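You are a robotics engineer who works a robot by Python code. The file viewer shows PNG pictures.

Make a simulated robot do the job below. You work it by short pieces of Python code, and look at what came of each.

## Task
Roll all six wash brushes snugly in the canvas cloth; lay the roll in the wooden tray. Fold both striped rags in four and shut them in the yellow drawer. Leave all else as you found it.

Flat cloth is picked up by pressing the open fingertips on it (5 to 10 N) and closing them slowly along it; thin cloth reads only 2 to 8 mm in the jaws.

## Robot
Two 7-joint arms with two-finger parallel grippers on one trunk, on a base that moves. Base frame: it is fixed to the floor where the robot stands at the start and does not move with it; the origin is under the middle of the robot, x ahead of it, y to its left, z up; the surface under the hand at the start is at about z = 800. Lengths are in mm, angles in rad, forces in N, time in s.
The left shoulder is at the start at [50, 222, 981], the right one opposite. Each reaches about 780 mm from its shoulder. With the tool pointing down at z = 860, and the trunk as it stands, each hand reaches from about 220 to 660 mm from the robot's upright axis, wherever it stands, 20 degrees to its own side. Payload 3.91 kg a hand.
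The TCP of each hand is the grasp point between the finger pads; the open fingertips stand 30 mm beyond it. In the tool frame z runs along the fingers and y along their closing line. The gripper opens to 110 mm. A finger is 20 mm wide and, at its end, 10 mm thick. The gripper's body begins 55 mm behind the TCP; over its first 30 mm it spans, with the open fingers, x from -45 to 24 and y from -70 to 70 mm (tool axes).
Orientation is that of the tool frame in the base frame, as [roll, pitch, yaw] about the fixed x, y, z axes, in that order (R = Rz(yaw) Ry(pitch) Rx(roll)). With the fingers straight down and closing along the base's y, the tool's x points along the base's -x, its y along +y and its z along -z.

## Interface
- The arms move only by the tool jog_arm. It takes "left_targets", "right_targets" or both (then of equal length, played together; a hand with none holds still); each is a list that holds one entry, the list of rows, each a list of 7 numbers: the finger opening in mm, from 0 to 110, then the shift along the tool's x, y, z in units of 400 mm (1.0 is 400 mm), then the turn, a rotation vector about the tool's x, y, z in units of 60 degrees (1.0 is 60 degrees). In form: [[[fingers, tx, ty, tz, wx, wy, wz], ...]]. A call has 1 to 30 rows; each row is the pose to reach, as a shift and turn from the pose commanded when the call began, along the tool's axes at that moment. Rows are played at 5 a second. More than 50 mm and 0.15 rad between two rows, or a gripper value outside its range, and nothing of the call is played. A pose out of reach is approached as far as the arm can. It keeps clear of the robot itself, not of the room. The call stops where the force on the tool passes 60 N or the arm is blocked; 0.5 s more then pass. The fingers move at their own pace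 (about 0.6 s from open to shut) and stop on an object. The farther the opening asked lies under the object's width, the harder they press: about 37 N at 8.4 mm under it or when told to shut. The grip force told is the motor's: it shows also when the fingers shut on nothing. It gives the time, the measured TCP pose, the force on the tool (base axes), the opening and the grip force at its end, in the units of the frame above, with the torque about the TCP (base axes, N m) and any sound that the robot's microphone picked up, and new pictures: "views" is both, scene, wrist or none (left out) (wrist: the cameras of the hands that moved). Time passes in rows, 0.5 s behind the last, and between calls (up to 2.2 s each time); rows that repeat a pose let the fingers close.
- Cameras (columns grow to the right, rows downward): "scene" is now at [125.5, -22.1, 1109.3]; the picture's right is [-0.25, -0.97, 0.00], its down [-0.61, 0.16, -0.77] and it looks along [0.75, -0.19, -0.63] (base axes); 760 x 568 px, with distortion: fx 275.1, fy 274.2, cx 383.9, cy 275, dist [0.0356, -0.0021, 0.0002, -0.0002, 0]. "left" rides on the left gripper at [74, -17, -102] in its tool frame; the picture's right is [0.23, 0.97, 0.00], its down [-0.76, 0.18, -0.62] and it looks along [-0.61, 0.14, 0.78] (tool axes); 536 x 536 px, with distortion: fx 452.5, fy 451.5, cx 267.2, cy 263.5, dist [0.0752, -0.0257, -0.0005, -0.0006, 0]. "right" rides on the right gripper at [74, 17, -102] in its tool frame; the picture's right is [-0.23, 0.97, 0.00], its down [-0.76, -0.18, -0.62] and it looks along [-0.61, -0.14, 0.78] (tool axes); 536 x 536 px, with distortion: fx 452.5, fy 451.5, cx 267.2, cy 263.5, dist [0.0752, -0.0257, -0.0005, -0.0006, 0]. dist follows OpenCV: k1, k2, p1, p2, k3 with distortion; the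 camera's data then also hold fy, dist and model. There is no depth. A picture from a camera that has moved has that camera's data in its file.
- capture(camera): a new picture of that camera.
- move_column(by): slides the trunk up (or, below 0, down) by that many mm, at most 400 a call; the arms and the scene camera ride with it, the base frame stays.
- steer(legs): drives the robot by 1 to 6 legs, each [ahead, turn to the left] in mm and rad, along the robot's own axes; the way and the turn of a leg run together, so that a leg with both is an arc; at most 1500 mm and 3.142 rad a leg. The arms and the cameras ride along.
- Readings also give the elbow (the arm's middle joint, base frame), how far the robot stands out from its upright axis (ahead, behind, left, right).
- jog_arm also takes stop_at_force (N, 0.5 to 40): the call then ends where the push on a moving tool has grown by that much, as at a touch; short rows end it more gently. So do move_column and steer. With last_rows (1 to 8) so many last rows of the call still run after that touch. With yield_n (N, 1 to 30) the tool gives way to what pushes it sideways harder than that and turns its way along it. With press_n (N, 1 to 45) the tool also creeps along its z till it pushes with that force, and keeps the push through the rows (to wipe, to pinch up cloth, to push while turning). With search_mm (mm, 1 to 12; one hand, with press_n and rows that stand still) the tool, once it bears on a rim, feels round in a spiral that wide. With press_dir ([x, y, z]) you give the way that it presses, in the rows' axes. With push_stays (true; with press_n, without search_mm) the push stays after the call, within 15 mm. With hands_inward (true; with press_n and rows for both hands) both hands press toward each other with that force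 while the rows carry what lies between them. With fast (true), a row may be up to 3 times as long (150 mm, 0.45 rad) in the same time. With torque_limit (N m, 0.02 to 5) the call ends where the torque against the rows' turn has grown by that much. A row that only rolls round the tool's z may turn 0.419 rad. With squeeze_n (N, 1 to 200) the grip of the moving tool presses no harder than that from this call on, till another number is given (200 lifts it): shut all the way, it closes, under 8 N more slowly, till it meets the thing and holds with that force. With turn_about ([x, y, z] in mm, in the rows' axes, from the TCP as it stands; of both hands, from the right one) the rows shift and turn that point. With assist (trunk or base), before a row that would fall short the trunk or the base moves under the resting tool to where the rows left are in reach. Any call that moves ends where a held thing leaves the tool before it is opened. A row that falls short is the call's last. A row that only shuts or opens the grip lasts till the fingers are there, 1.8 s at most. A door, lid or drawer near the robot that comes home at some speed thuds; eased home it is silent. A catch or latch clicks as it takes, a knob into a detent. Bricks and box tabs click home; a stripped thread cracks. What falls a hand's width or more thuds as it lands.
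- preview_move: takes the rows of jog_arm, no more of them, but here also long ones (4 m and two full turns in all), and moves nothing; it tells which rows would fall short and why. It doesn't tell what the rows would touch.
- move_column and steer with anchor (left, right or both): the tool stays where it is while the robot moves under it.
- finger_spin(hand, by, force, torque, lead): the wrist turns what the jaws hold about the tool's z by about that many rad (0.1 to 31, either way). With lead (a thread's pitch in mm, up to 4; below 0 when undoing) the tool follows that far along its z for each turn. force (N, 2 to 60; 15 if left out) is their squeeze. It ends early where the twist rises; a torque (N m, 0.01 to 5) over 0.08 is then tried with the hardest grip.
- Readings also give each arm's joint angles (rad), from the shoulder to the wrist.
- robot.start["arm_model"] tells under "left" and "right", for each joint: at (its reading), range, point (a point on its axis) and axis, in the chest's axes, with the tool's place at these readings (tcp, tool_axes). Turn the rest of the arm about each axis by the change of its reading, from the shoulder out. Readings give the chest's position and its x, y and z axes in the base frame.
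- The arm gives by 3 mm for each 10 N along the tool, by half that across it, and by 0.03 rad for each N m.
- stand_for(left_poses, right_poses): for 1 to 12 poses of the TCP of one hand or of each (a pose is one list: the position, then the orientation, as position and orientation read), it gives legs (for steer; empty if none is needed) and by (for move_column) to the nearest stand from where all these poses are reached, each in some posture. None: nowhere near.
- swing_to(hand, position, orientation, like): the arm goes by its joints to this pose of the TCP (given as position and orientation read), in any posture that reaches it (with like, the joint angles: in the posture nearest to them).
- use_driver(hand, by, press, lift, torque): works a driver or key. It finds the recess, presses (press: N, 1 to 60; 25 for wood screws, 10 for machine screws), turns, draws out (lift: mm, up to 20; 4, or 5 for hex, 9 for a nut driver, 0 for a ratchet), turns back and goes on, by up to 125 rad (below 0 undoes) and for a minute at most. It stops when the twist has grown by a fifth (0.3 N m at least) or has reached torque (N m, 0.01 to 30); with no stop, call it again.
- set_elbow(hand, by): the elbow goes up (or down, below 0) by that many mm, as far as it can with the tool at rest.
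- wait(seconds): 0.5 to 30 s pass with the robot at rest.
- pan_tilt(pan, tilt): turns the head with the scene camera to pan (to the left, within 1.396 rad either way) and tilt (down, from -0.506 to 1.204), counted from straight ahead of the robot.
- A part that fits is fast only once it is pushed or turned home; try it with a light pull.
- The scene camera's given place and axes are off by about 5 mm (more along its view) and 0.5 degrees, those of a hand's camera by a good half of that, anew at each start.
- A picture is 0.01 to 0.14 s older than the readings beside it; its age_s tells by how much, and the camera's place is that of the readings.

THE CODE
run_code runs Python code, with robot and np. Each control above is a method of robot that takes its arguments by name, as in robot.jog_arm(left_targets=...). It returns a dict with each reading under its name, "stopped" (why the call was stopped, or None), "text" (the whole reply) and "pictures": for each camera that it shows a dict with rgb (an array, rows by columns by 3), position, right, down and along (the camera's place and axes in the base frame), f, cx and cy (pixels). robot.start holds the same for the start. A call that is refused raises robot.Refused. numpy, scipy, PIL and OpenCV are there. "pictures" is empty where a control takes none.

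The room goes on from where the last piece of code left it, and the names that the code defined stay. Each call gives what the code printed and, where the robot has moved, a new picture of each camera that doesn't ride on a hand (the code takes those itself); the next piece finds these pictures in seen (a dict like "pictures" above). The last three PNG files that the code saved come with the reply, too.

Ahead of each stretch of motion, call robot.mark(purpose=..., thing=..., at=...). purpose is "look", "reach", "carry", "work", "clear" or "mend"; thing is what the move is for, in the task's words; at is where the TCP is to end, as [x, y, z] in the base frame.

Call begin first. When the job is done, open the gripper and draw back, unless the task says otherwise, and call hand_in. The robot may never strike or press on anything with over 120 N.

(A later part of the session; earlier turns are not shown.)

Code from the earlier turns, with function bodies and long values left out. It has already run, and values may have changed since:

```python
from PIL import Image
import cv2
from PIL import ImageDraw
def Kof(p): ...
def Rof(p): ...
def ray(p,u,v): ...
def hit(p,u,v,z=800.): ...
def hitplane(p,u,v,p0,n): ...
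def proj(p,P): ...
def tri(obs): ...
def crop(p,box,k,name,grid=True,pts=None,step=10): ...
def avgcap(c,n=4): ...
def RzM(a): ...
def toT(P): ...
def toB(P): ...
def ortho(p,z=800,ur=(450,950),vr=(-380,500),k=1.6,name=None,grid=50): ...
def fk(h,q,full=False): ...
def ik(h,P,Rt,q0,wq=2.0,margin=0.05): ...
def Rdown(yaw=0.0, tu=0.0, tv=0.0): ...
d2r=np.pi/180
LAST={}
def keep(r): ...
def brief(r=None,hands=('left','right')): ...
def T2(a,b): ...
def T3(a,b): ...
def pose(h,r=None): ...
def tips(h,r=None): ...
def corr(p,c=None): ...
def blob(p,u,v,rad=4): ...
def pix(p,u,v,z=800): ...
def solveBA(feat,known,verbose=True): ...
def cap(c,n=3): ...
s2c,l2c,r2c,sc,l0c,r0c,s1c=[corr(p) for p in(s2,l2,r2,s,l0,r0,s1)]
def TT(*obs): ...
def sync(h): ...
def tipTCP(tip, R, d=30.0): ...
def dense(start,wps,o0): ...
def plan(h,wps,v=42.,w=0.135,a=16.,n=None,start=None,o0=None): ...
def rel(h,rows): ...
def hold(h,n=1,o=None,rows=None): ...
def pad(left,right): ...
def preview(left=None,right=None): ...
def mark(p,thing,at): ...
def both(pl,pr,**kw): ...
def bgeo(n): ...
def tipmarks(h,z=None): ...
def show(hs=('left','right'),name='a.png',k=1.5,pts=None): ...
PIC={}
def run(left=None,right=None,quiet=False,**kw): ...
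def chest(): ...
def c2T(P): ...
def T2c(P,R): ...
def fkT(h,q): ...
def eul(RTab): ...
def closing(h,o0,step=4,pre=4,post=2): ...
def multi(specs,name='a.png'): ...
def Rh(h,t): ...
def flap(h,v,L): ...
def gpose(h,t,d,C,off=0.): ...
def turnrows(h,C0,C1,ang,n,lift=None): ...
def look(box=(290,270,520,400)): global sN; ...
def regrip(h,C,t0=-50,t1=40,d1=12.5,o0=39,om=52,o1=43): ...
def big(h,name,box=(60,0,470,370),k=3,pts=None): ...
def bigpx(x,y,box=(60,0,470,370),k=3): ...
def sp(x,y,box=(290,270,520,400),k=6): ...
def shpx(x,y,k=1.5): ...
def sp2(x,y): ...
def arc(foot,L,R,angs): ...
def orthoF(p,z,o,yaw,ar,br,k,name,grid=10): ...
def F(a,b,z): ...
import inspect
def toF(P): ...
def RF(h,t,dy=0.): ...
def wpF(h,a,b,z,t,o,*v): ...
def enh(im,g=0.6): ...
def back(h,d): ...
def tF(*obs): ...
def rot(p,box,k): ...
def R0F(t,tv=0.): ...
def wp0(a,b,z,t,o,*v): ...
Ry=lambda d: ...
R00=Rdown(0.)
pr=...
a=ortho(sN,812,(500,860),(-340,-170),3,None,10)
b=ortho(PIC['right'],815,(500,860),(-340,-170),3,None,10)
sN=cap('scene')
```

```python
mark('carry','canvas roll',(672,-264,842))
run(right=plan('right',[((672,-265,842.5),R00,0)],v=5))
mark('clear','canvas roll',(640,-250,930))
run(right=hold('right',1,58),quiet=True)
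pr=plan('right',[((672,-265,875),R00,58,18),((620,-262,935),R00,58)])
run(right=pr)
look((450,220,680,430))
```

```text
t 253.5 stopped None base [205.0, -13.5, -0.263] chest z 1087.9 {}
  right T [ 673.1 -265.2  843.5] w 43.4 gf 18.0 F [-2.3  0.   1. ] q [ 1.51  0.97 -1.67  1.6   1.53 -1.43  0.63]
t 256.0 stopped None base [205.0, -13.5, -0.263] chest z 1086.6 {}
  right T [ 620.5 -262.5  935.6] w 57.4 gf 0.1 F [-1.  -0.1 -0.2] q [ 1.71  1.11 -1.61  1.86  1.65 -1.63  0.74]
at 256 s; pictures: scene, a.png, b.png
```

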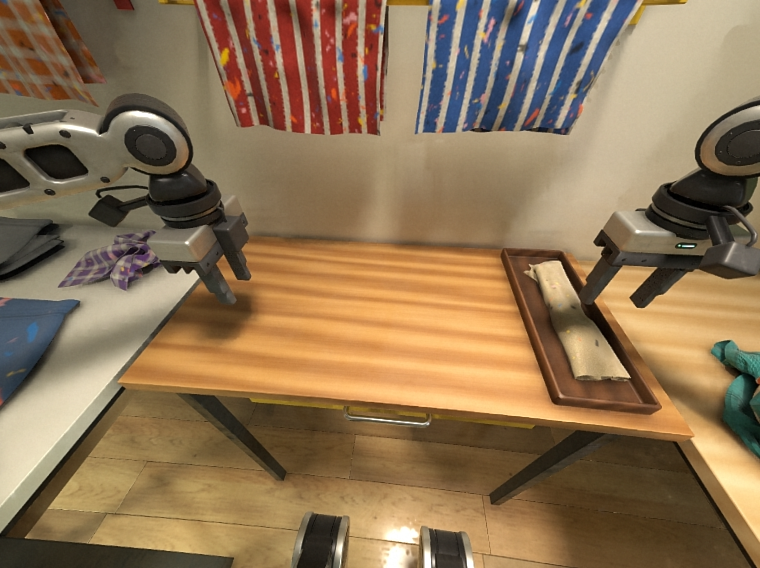

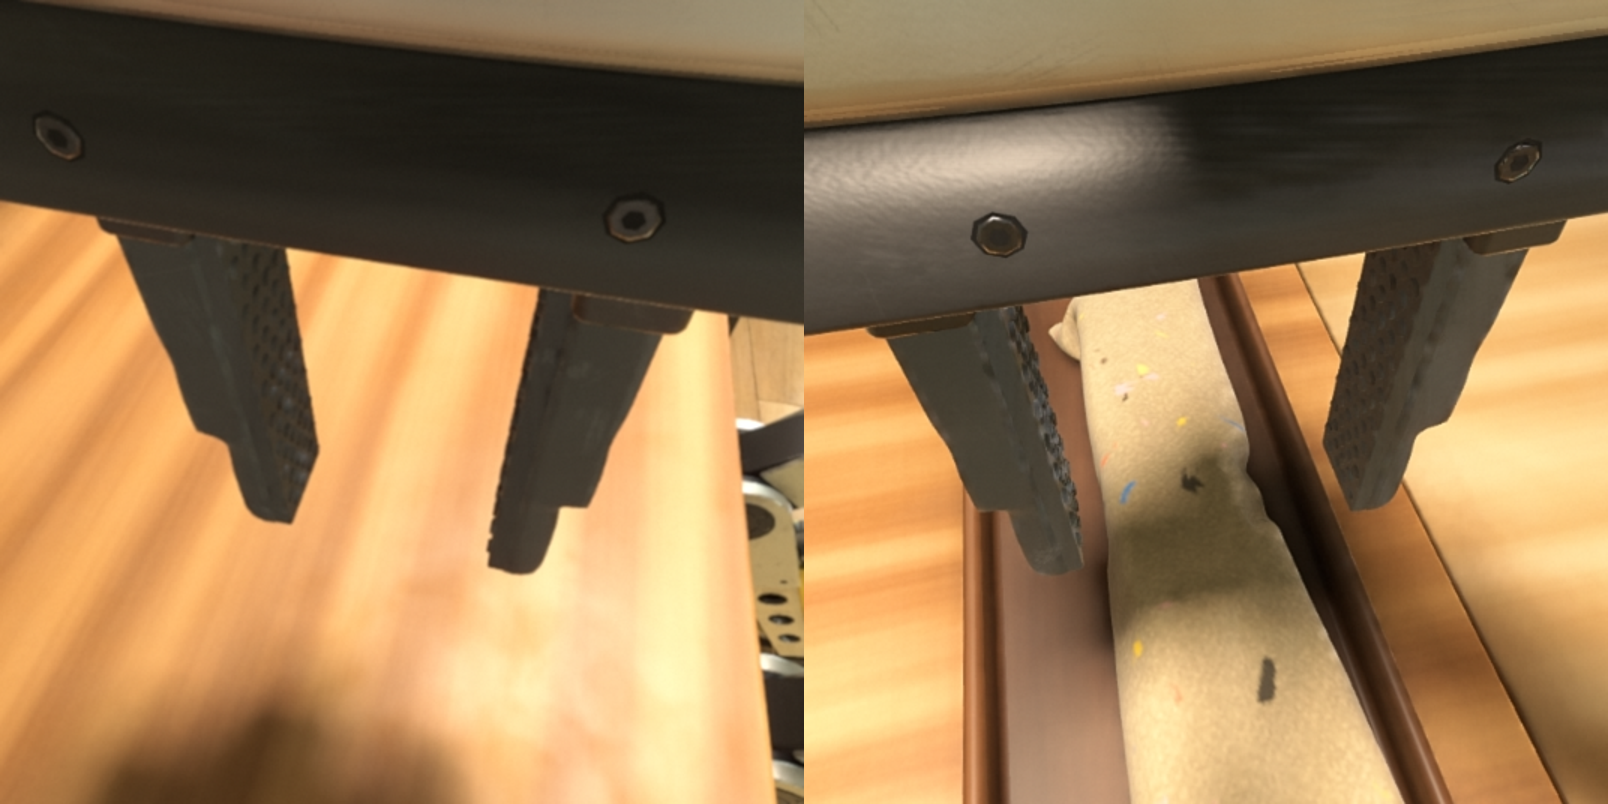

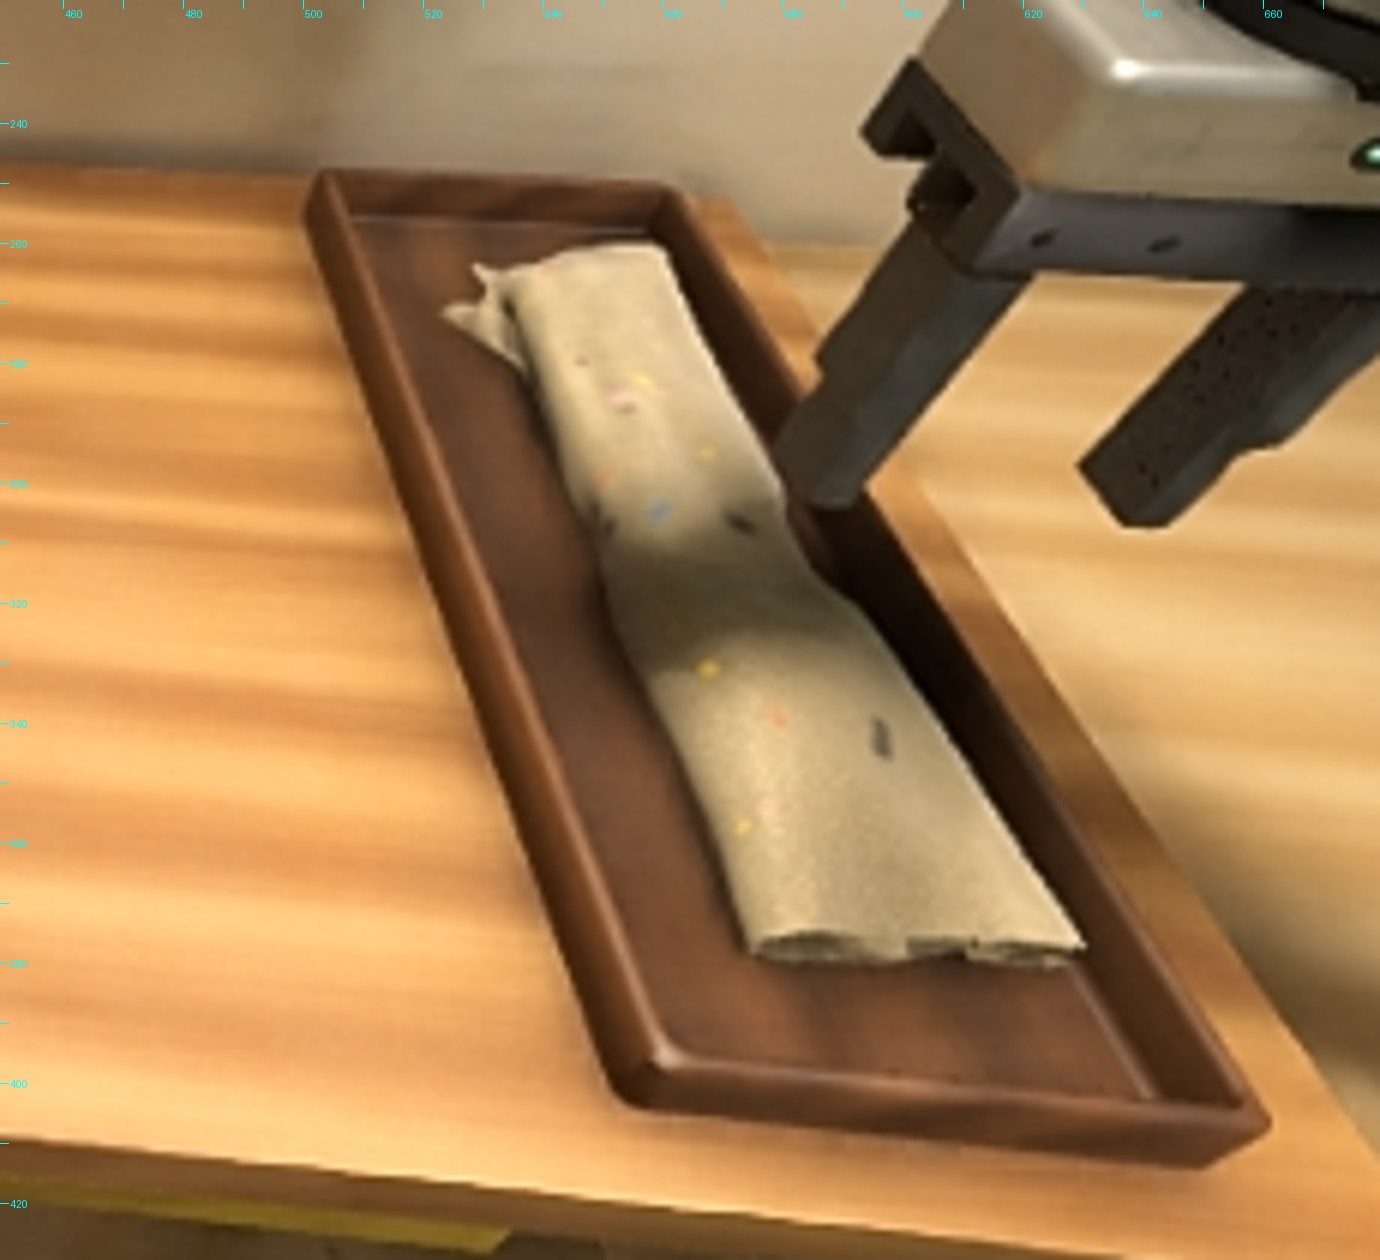

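```python
a=orthoF(sN,815,(0,0),0,(500,860),(-340,-170),3,None,20); b=orthoF(PIC['right'],815,(0,0),0,(500,860),(-340,-170),3,None,20)
Image.fromarray(np.hstack([a,b])).save('a.png')
B=(450,220,680,430)
for nm,s,r in [('yellow L',(708,668),(1137,648)),('black bar',(880,737),(1266,680)),('orange',(778,717),(1177,694)),('black star',(741,521),(1191,481)),('blue',(659,512),(1127,492)),('yellow mid',(706,453),(1181,421)),('yellow far',(643,379),(1142,370)),('dot',(583,361),(1103,360))]:
    print(nm,TT((sN,*sp(*s,B)),(PIC['right'],*shpx(r[0]-804,r[1]))))
crop(sN,(560,345,650,400),14,'b.png')
```

```text
yellow L (array([ 621.2, -240. ,  826.6]), array([0.1, 0.1]))
black bar (array([ 603.4, -276. ,  826.1]), array([0.1, 0.1]))
orange (array([ 604.3, -249.3,  830.2]), array([0., 0.]))
black star (array([ 675.2, -268.8,  828.5]), array([0., 0.]))
blue (array([ 675.2, -245.5,  829.7]), array([0.2, 0.2]))
yellow mid (array([ 704.6, -271.2,  826.3]), array([0.1, 0.1]))
yellow far (array([ 731.3, -260.5,  830.6]), array([0.6, 0.6]))
dot (array([ 740.9, -245.9,  829. ]), array([0.1, 0.1]))
at 256 s; pictures: a.png, b.png
```

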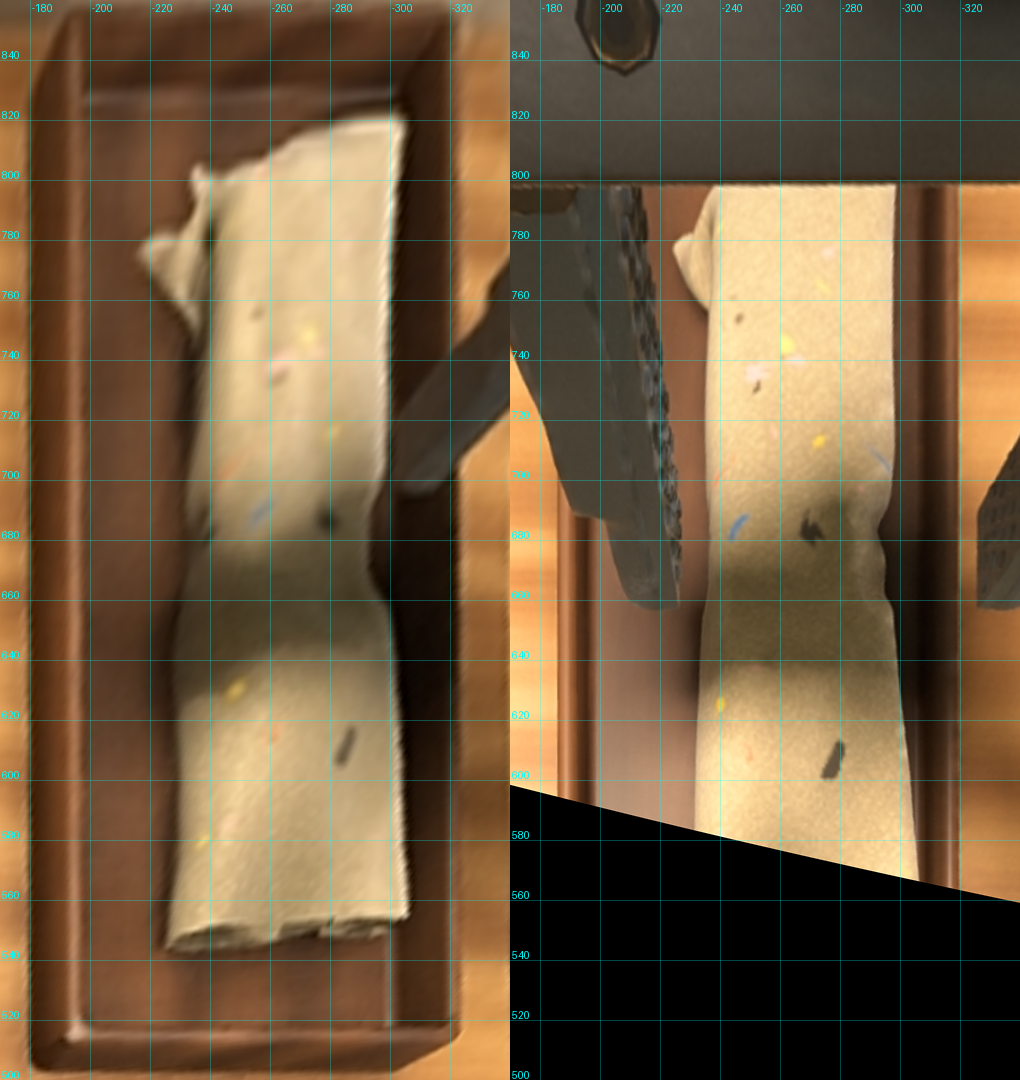

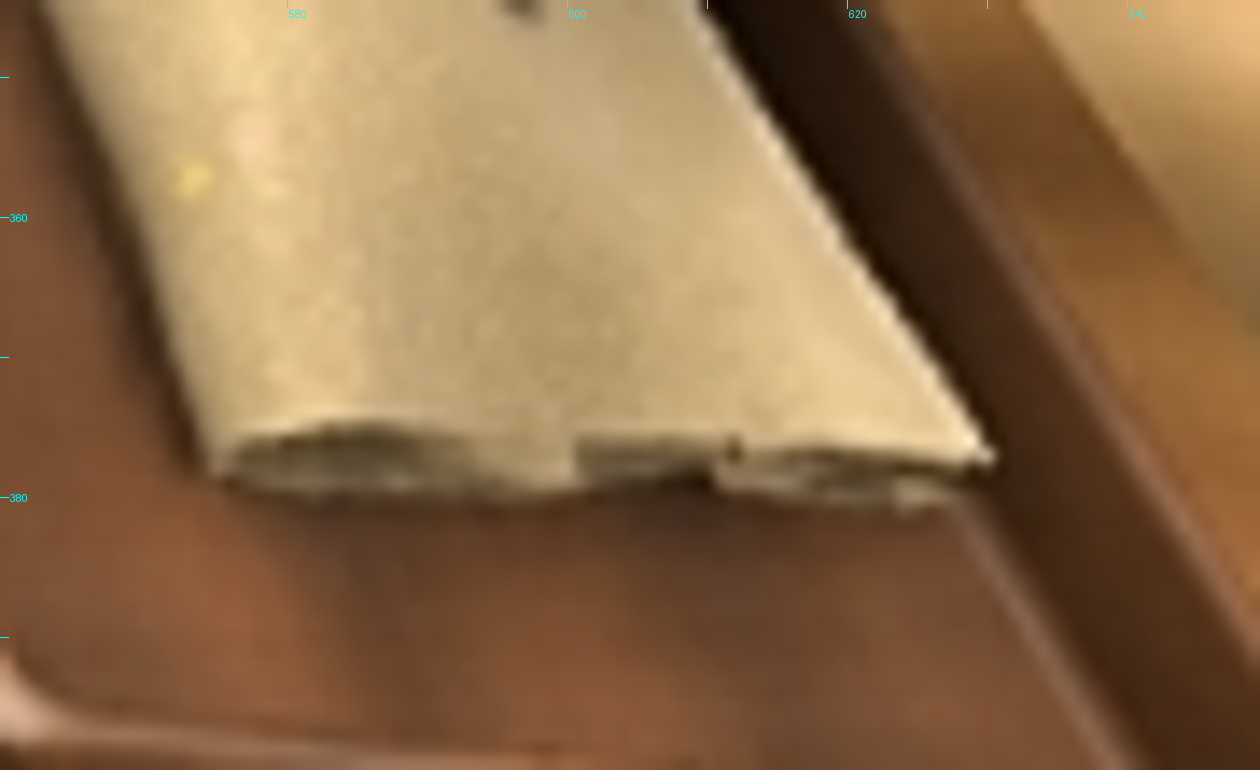

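```python
def wallview(p,u,vr,zr,k,name=None,grid=20):
    vs=np.arange(vr[1],vr[0],-1/k); zs=np.arange(zr[1],zr[0],-1/k); V,Z=np.meshgrid(vs,zs)
    uv=proj(p,toB(np.c_[np.full(V.size,u),V.ravel(),Z.ravel()])).astype(np.float32).reshape(V.shape+(2,))
    I=Image.fromarray(cv2.remap(p['rgb'],uv[...,0],uv[...,1],cv2.INTER_CUBIC)); d=ImageDraw.Draw(I,'RGBA')
    for z in range(int(np.ceil(zr[0]/grid))*grid,int(zr[1]),grid):
        y=(zr[1]-z)*k; d.line([(0,y),(I.width,y)],fill=(0,255,255,60)); d.text((2,y-11),str(z),fill=(0,255,255))
    for v in range(int(np.ceil(vr[0]/grid))*grid,int(vr[1]),grid):
        x=(vr[1]-v)*k; d.line([(x,0),(x,I.height)],fill=(0,255,255,60)); d.text((x+2,2),str(v),fill=(0,255,255))
    if name: I.save(name)
    return np.array(I)
for n in ['s1c','s2c','sc']:
    p=globals()[n]; print(n,toT(p['position']).round(0),np.round(p['along'],2))
print(toT(sN['position']).round(0))
wallview(sN,787,(-280,400),(1030,1270),2.5,'a.png')
Image.fromarray(np.hstack([s1c['rgb'],s2c['rgb']])).save('b.png')
Image.fromarray(sc['rgb']).resize((1520,1136),Image.BICUBIC).save('c.png')
```

```text
s1c [ 136.    2. 1145.] [ 0.92 -0.25 -0.3 ]
s2c [ 325.   39. 1223.] [ 0.71 -0.13 -0.69]
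sc [ 127.    2. 1109.] [ 0.74 -0.2  -0.64]
[ 325.   39. 1209.]
at 256 s; pictures: a.png, b.png, c.png
```

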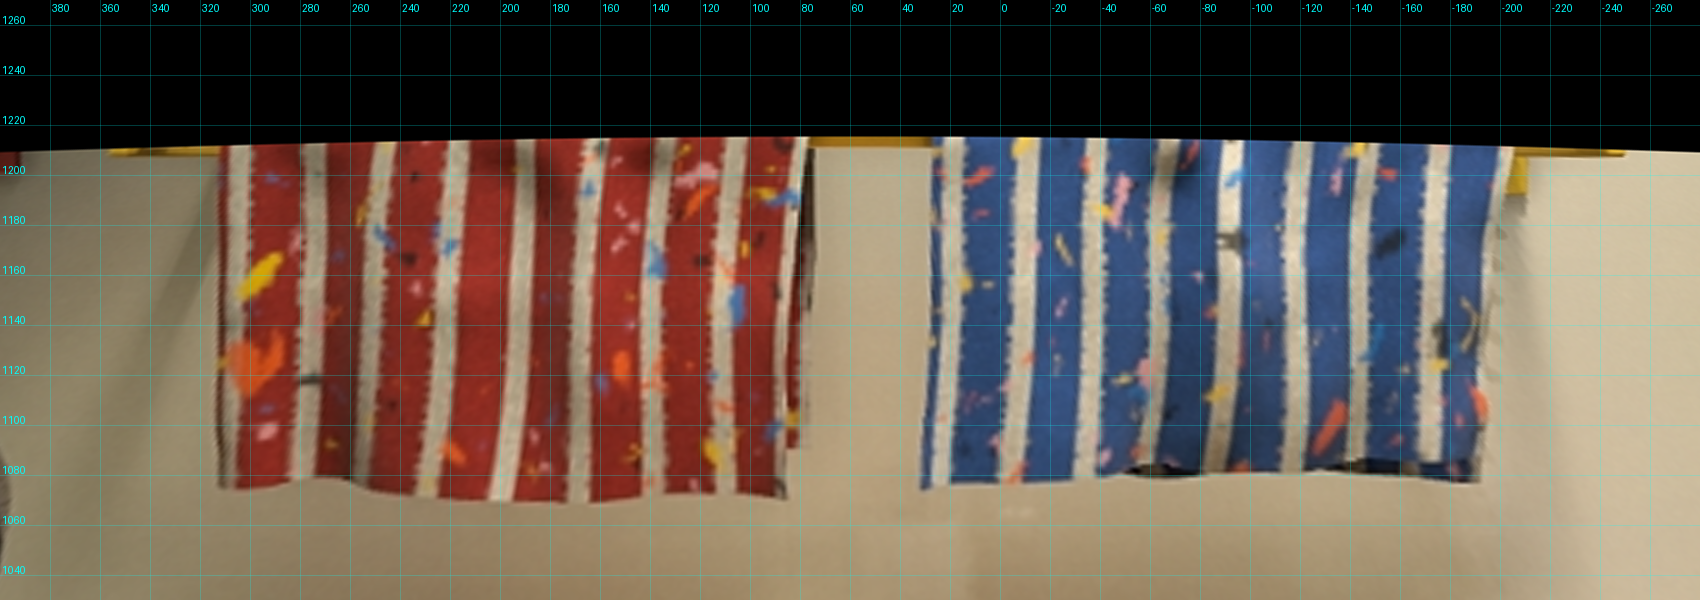

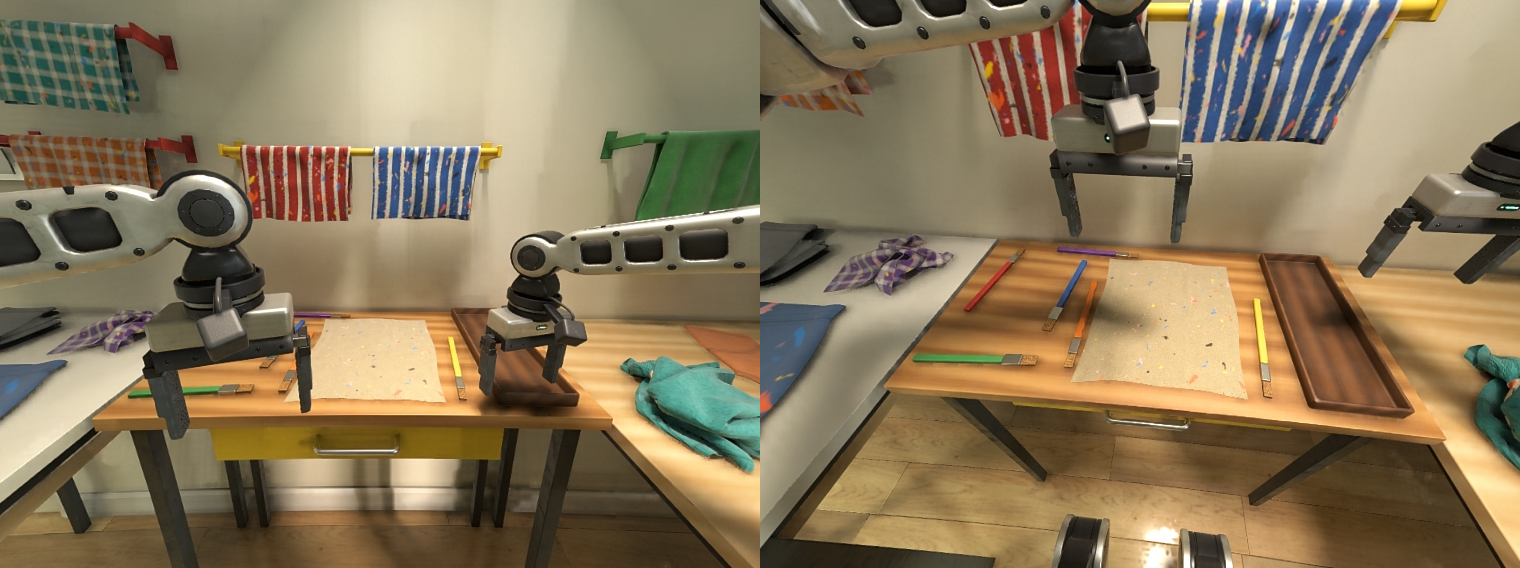

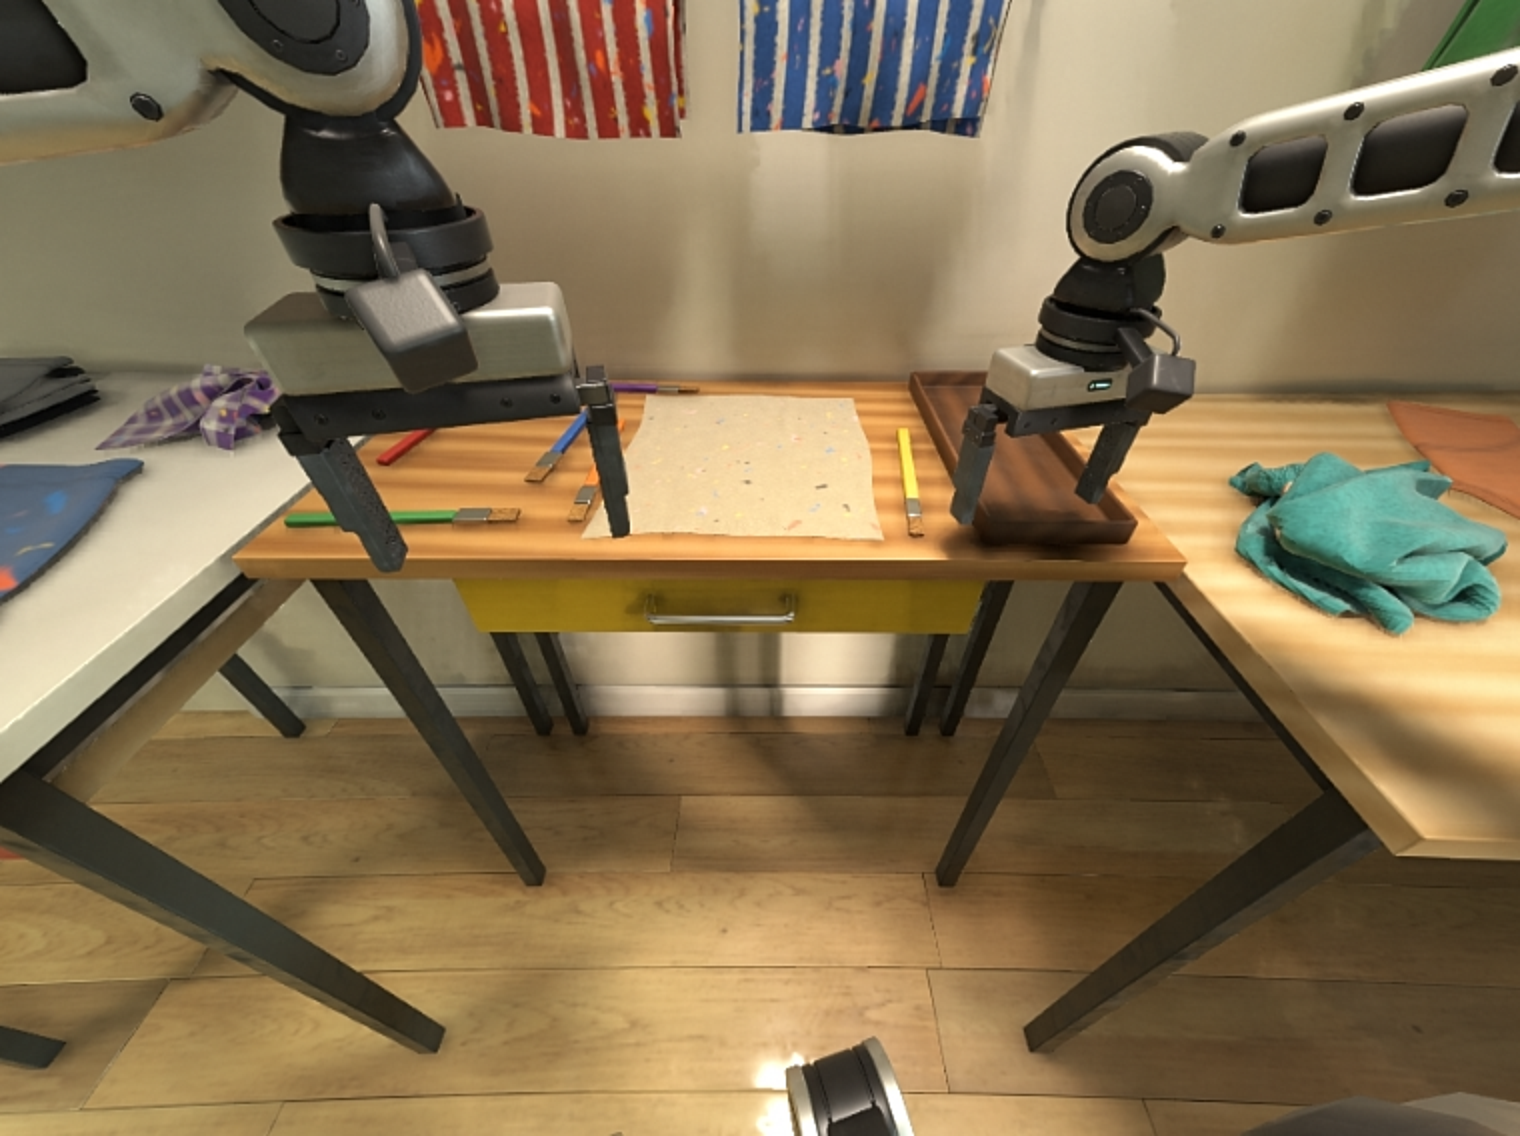

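```python
a=wallview(s1c,787,(-300,420),(1040,1280),2.3); b=wallview(sc,787,(-300,420),(1040,1200),2.3); c=wallview(s2c,787,(-300,420),(1040,1260),2.3)
Image.fromarray(np.vstack([a,b,c])).save('a.png')
crop(s1c,(205,130,520,235),5,'b.png')
```

```text
at 256 s; pictures: a.png, b.png
```

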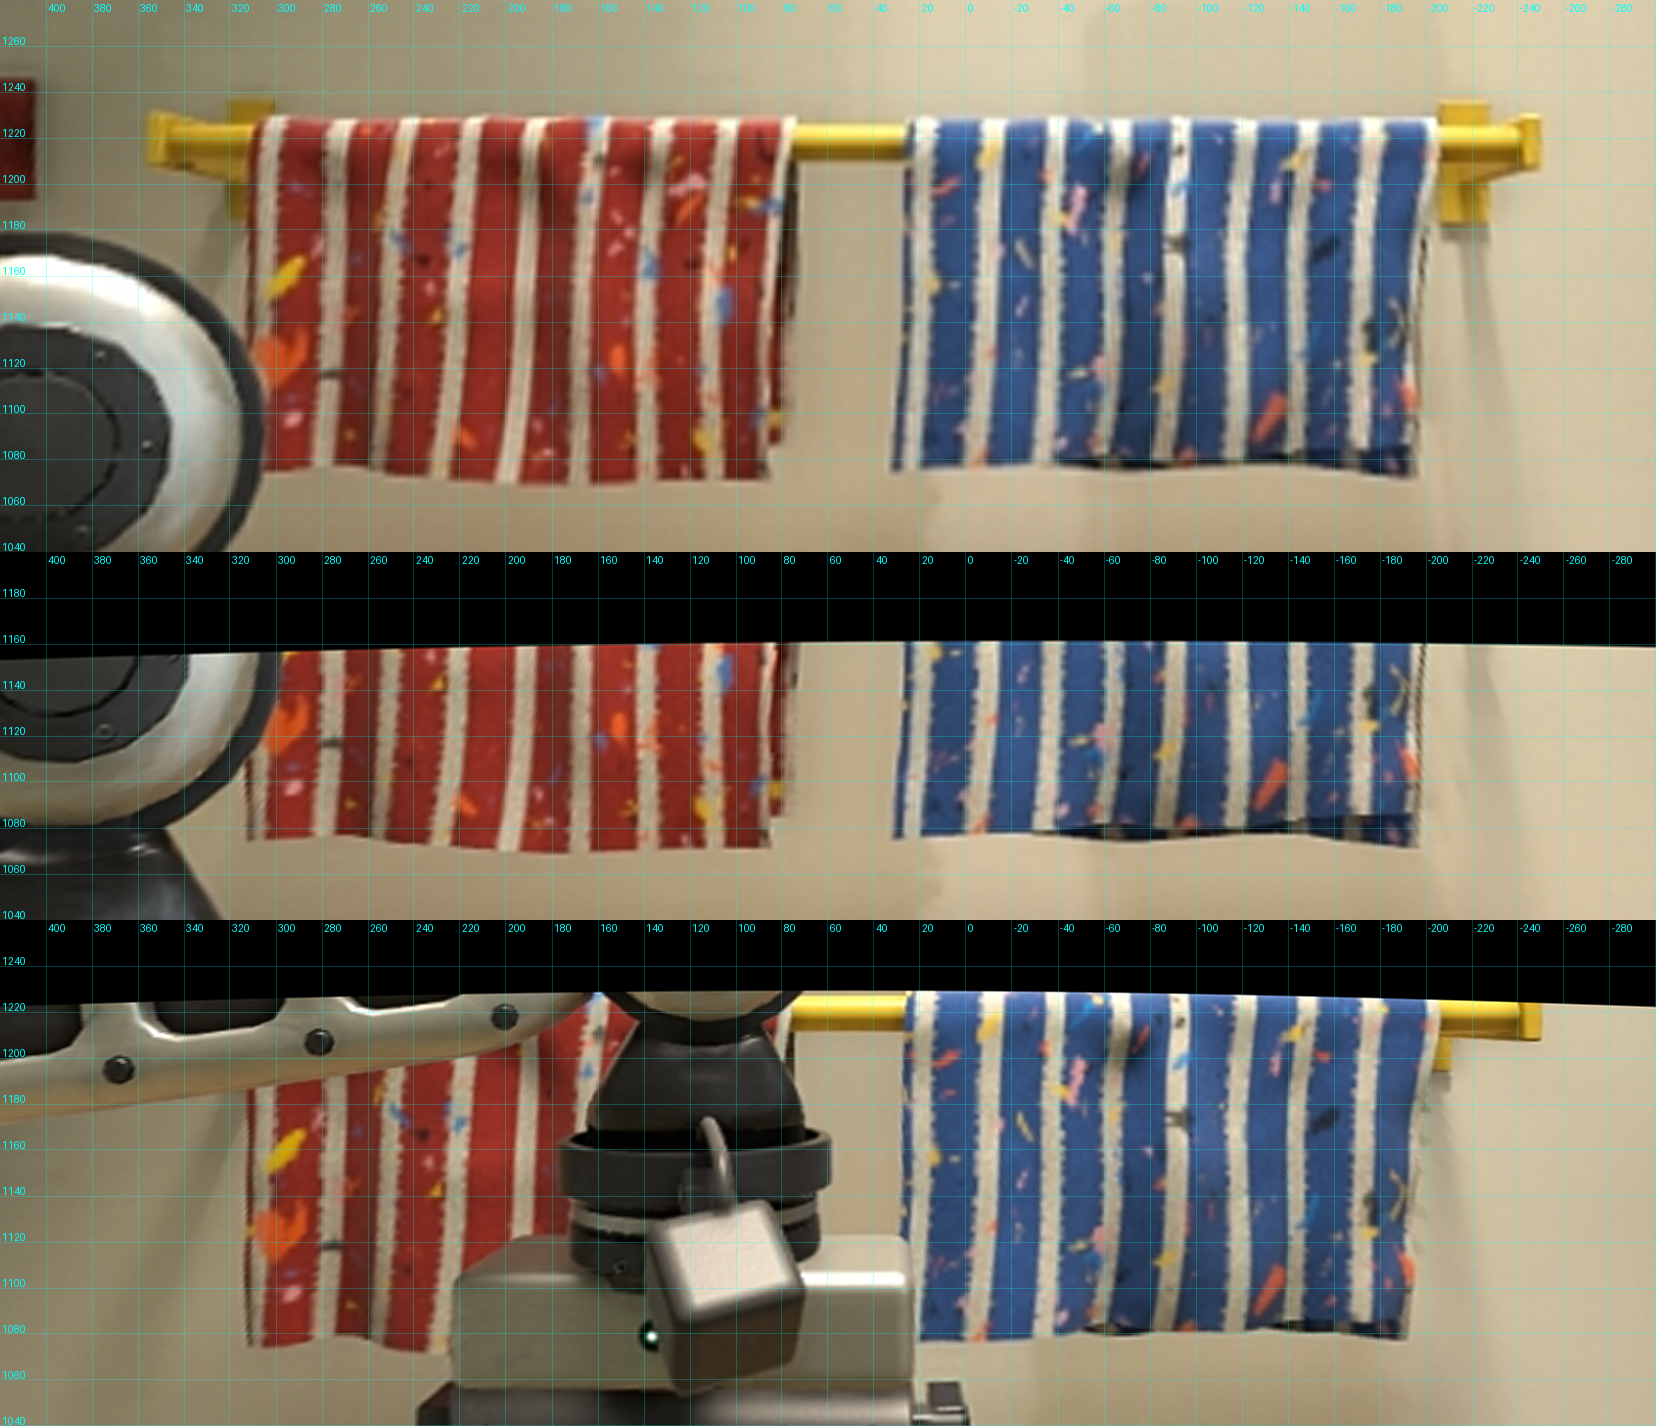

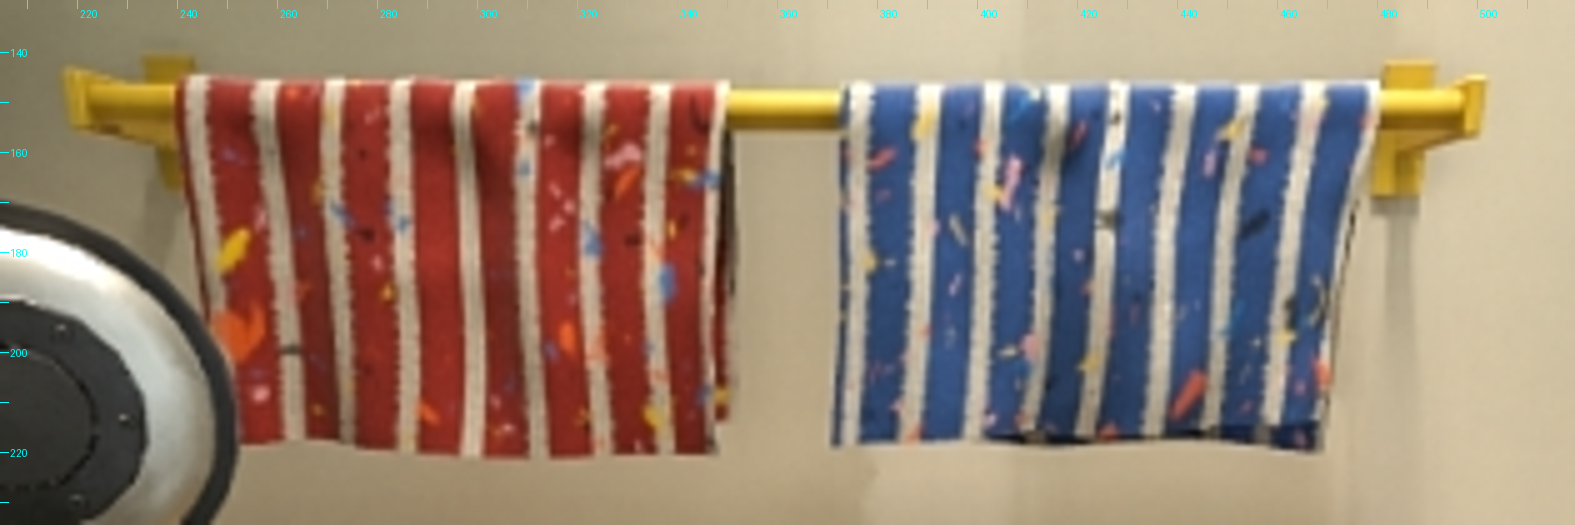

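```python
def wpx(p,u,v,z): return proj(p,toB(np.array([[u,v,z]],float)))[0]
# features read off the wall views (plane u=787): s1c vs s2c
def wv(x,y,top): return (420-x/2.3, top-y/2.3)
for nm,a,b in [('rail end R top',(1541,116),None),('rail end R bot',(1541,168),(1541,1040-920)),('blue top R',(1437,118),(1437,1000-920)),('blue spot dark',(1326,249),(1325,1120-920)),('orange streak',(1270,414),(1269,1287-920)),('yellow red',(285,277),(285,1152-920)),('blue-y top',(990,155),(990,1026-920))]:
    if b is None: continue
    va,za=wv(*a,1280); vb,zb=wv(*b,1260)
    print(nm,TT((s1c,*wpx(s1c,787,va,za)),(s2c,*wpx(s2c,787,vb,zb))))
crop(sc,(215,270,505,330),5,'a.png'); crop(sN,(240,385,550,440),5,'b.png'); crop(s1c,(200,415,510,470),5,'c.png')
```

```text
rail end R bot (array([ 788.8, -250.9, 1207.5]), array([0.4, 0.4]))
blue top R (array([ 778.8, -201.4, 1226.4]), array([1.4, 1.4]))
blue spot dark (array([ 792.2, -158. , 1172.2]), array([0.4, 0.4]))
orange streak (array([ 789.4, -132.6, 1099.8]), array([0., 0.]))
yellow red (array([ 785. ,  295.1, 1159.5]), array([0.1, 0.1]))
blue-y top (array([ 794. ,  -10.9, 1213.6]), array([0.4, 0.4]))
at 256 s; pictures: a.png, b.png, c.png
```

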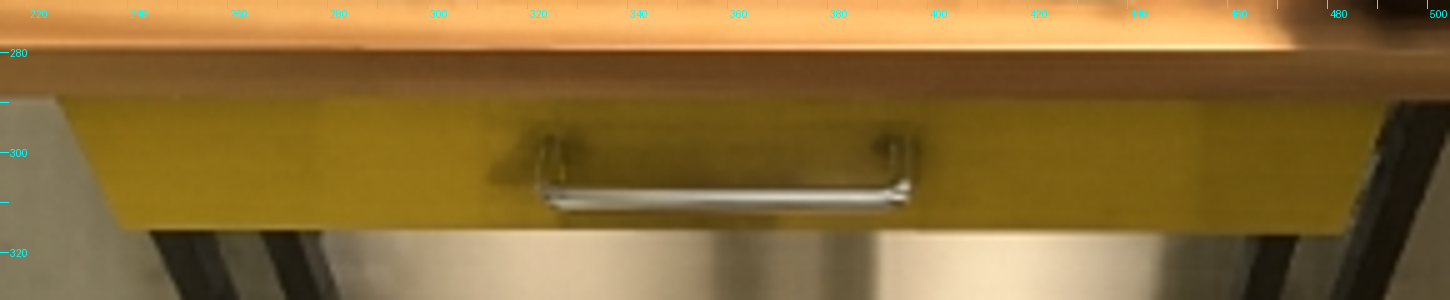

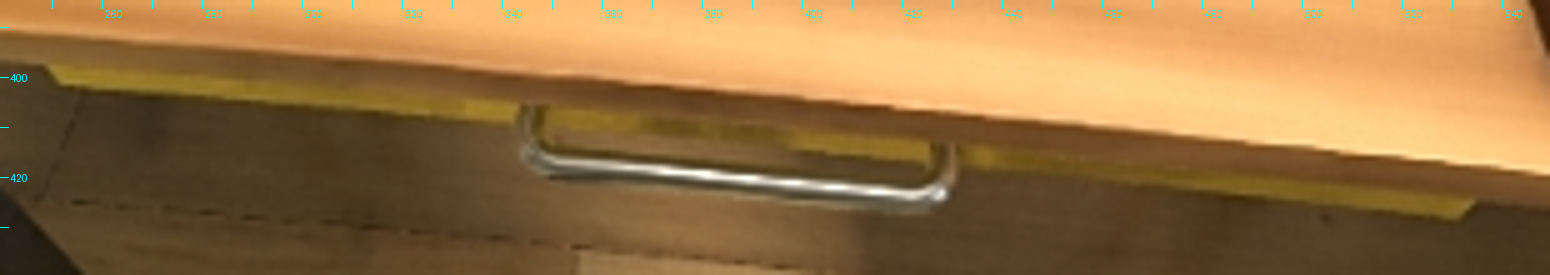

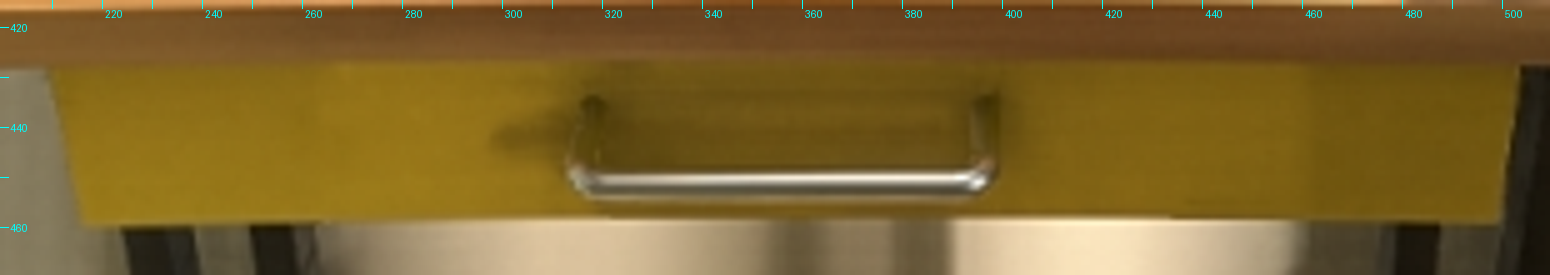

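```python
A=lambda x,y: (sc,*sp(x,y,(215,270,505,330),5)); Bq=lambda x,y:(sN,*sp(x,y,(240,385,550,440),5)); C=lambda x,y:(s1c,*sp(x,y,(200,415,510,470),5))
print('handle L',TT(A(553,199),Bq(540,160),C(586,184)))
print('handle R',TT(A(900,195),Bq(935,195),C(980,182)))
print('front bot L',TT(A(120,230),Bq(57,84),C(82,228)))
print('front bot R',TT(A(1345,234),Bq(1458,218),C(1500,221)))
print('post L',toT(hitplane(sc,*A(551,142)[1:],toB([497,0,0]),toB([1,0,0])-toB([0,0,0]))) if False else '')
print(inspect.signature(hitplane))
c,Ax=chest(); print(toT(c))
def ikT(h,P,R,dz=0.,du=0.,q0=None):
    P=np.array(P,float)-[du,0,dz]; p,r=T2c(P,R)
    q0=np.array(LAST[h+'_joint angles']) if q0 is None else q0
    q,e,er=ik(h,p,r,q0,wq=0.5); return q,round(e,1),round(er,3)
for dz in (0,140):
  for t in (20,35,50):
    for h,v in (('left',287),('right',100),('left',2),('right',-180)):
        R=Rh(h,t); P=np.array([797,v,1218.])-R[:,2]*24
        q,e,er=ikT(h,P,R,dz); print(dz,t,h,v,q.round(2),e,er)
```

```text
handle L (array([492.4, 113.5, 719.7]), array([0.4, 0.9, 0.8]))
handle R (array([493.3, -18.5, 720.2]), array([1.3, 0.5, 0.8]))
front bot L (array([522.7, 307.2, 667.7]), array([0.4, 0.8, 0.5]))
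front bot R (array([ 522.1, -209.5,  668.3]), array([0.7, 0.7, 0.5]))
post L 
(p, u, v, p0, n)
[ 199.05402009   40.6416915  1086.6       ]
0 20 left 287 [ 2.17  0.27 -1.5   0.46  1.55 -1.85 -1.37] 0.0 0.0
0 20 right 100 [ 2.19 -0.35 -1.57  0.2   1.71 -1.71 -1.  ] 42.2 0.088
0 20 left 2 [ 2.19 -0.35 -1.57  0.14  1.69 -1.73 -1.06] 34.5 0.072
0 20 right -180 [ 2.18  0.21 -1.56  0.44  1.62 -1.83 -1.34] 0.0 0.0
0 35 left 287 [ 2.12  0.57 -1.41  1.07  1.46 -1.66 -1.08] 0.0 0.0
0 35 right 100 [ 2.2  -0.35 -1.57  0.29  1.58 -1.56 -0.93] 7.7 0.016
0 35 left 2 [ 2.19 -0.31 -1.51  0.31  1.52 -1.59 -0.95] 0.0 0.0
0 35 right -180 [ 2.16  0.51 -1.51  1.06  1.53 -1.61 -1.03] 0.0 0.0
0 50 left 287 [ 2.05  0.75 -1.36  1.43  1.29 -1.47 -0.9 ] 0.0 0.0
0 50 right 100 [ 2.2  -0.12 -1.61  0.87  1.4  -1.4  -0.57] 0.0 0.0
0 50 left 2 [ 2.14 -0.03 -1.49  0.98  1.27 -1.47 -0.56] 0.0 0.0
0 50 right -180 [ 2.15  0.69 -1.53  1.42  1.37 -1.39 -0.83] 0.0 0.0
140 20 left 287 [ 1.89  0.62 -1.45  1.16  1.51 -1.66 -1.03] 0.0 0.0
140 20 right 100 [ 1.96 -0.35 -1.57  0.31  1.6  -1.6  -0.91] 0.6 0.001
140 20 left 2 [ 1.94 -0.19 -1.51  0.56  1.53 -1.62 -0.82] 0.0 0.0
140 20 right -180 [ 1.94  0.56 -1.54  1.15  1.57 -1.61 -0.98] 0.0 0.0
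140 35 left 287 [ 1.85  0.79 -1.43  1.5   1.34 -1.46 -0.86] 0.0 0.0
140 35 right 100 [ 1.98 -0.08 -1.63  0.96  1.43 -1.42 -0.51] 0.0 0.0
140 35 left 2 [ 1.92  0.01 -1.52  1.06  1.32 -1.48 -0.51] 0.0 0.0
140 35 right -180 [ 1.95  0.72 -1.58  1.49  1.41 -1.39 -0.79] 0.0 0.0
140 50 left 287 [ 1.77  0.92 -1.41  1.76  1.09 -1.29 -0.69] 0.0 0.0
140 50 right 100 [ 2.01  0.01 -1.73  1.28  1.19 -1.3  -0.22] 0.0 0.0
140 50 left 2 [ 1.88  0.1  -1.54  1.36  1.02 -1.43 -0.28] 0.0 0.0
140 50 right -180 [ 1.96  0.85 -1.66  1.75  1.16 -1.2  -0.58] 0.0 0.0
at 256 s; pictures: none, as the robot has not moved
```

```python
RAIL=np.array([796.,0,1218.])
def railpose(h,v,t,d):   # d: how far the fingertips are past the rail's centre
    R=Rh(h,t); return (tipTCP(RAIL+[0,v,0]+R[:,2]*d,R),R)
mark('reach','blue striped rag',railpose('right',-181,30,6)[0])
r=keep(robot.move_column(by=135)); sync('left'); sync('right'); brief()
pl,pr=both([((610,150,1190),Rh('left',12),46),((690,15,1310),Rh('left',28),46),(*railpose('left',3,30,-45),46)],
           [((625,-225,1190),Rdown(55*d2r,12*d2r),46),((690,-184,1310),Rh('right',28),46),(*railpose('right',-181,30,-45),46)])
preview(left=pl,right=pr)
for rows in (pl,pr): print([tuple((P+R[:,2]*30).round()) for P,R,o in rows[::2]])
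```

```text
t 258.1 stopped None base [205.1, -13.5, -0.263] chest z 1222.7 {}
  left T [ 599.3  289.6 1061.8] w 39.7 gf 0.1 F [ 1.2  0.3 -0.2] q [ 1.61  1.06 -1.52  2.    1.62 -1.64 -0.63]
  right T [ 620.7 -262.5 1069.7] w 57.4 gf 0.0 F [-0.7 -0.9  1.6] q [ 1.7   1.12 -1.61  1.86  1.65 -1.63  0.74]
17 rows: every row is in reach
[(np.float64(600.0), np.float64(283.0), np.float64(1038.0)), (np.float64(602.0), np.float64(245.0), np.float64(1073.0)), (np.float64(609.0), np.float64(195.0), np.float64(1119.0)), (np.float64(617.0), np.float64(144.0), np.float64(1166.0)), (np.float64(636.0), np.float64(96.0), np.float64(1213.0)), (np.float64(664.0), np.float64(50.0), np.float64(1257.0)), (np.float64(713.0), np.float64(12.0), np.float64(1283.0)), (np.float64(758.0), np.float64(4.0), np.float64(1267.0)), (np.float64(774.0), np.float64(3.0), np.float64(1257.0))]
[(np.float64(621.0), np.float64(-262.0), np.float64(1043.0)), (np.float64(622.0), np.float64(-255.0), np.float64(1066.0)), (np.float64(625.0), np.float64(-246.0), np.float64(1096.0)), (np.float64(628.0), np.float64(-234.0), np.float64(1132.0)), (np.float64(634.0), np.float64(-220.0), np.float64(1176.0)), (np.float64(653.0), np.float64(-205.0), np.float64(1225.0)), (np.float64(687.0), np.float64(-188.0), np.float64(1275.0)), (np.float64(752.0), np.float64(-181.0), np.float64(1271.0)), (np.float64(774.0), np.float64(-181.0), np.float64(1257.0))]
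at 258 s; pictures: scene
```

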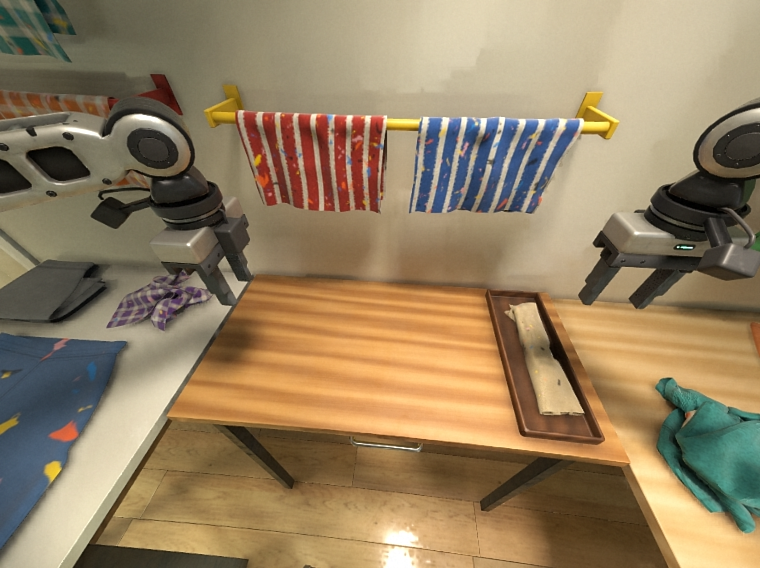

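```python
sH=cap('scene'); print(toT(sH['position']))
crop(sH,(195,80,625,225),4,'a.png')
a=wallview(sH,796,(-300,420),(1160,1270),2.3,grid=10); b=wallview(s1c,796,(-300,420),(1160,1270),2.3,grid=10); c=wallview(s2c,796,(-300,420),(1160,1270),2.3,grid=10)
Image.fromarray(np.vstack([a,b,c])).save('b.png')
for nm,p in (('H',sH),('1',s1c),('2',s2c)):
    w=wallview(p,796,(35,65),(1190,1250),10,grid=1000).astype(float); y=(w[...,0]-w[...,2]).mean(1)
    m=y>(y[:50].mean()+y.max())/2-10; i=np.where(m)[0]; print(nm,1250-i.min()/10,1250-i.max()/10,1250-(i.min()+i.max())/20,toT(p['position']).round())
```

```text
[ 325.41871628   39.17011422 1345.12619498]
H 1227.9 1213.4 1220.65 [ 325.   39. 1345.]
1 1226.9 1212.8 1219.85 [ 136.    2. 1145.]
2 1227.6 1211.8 1219.7 [ 325.   39. 1223.]
at 258 s; pictures: a.png, b.png
```

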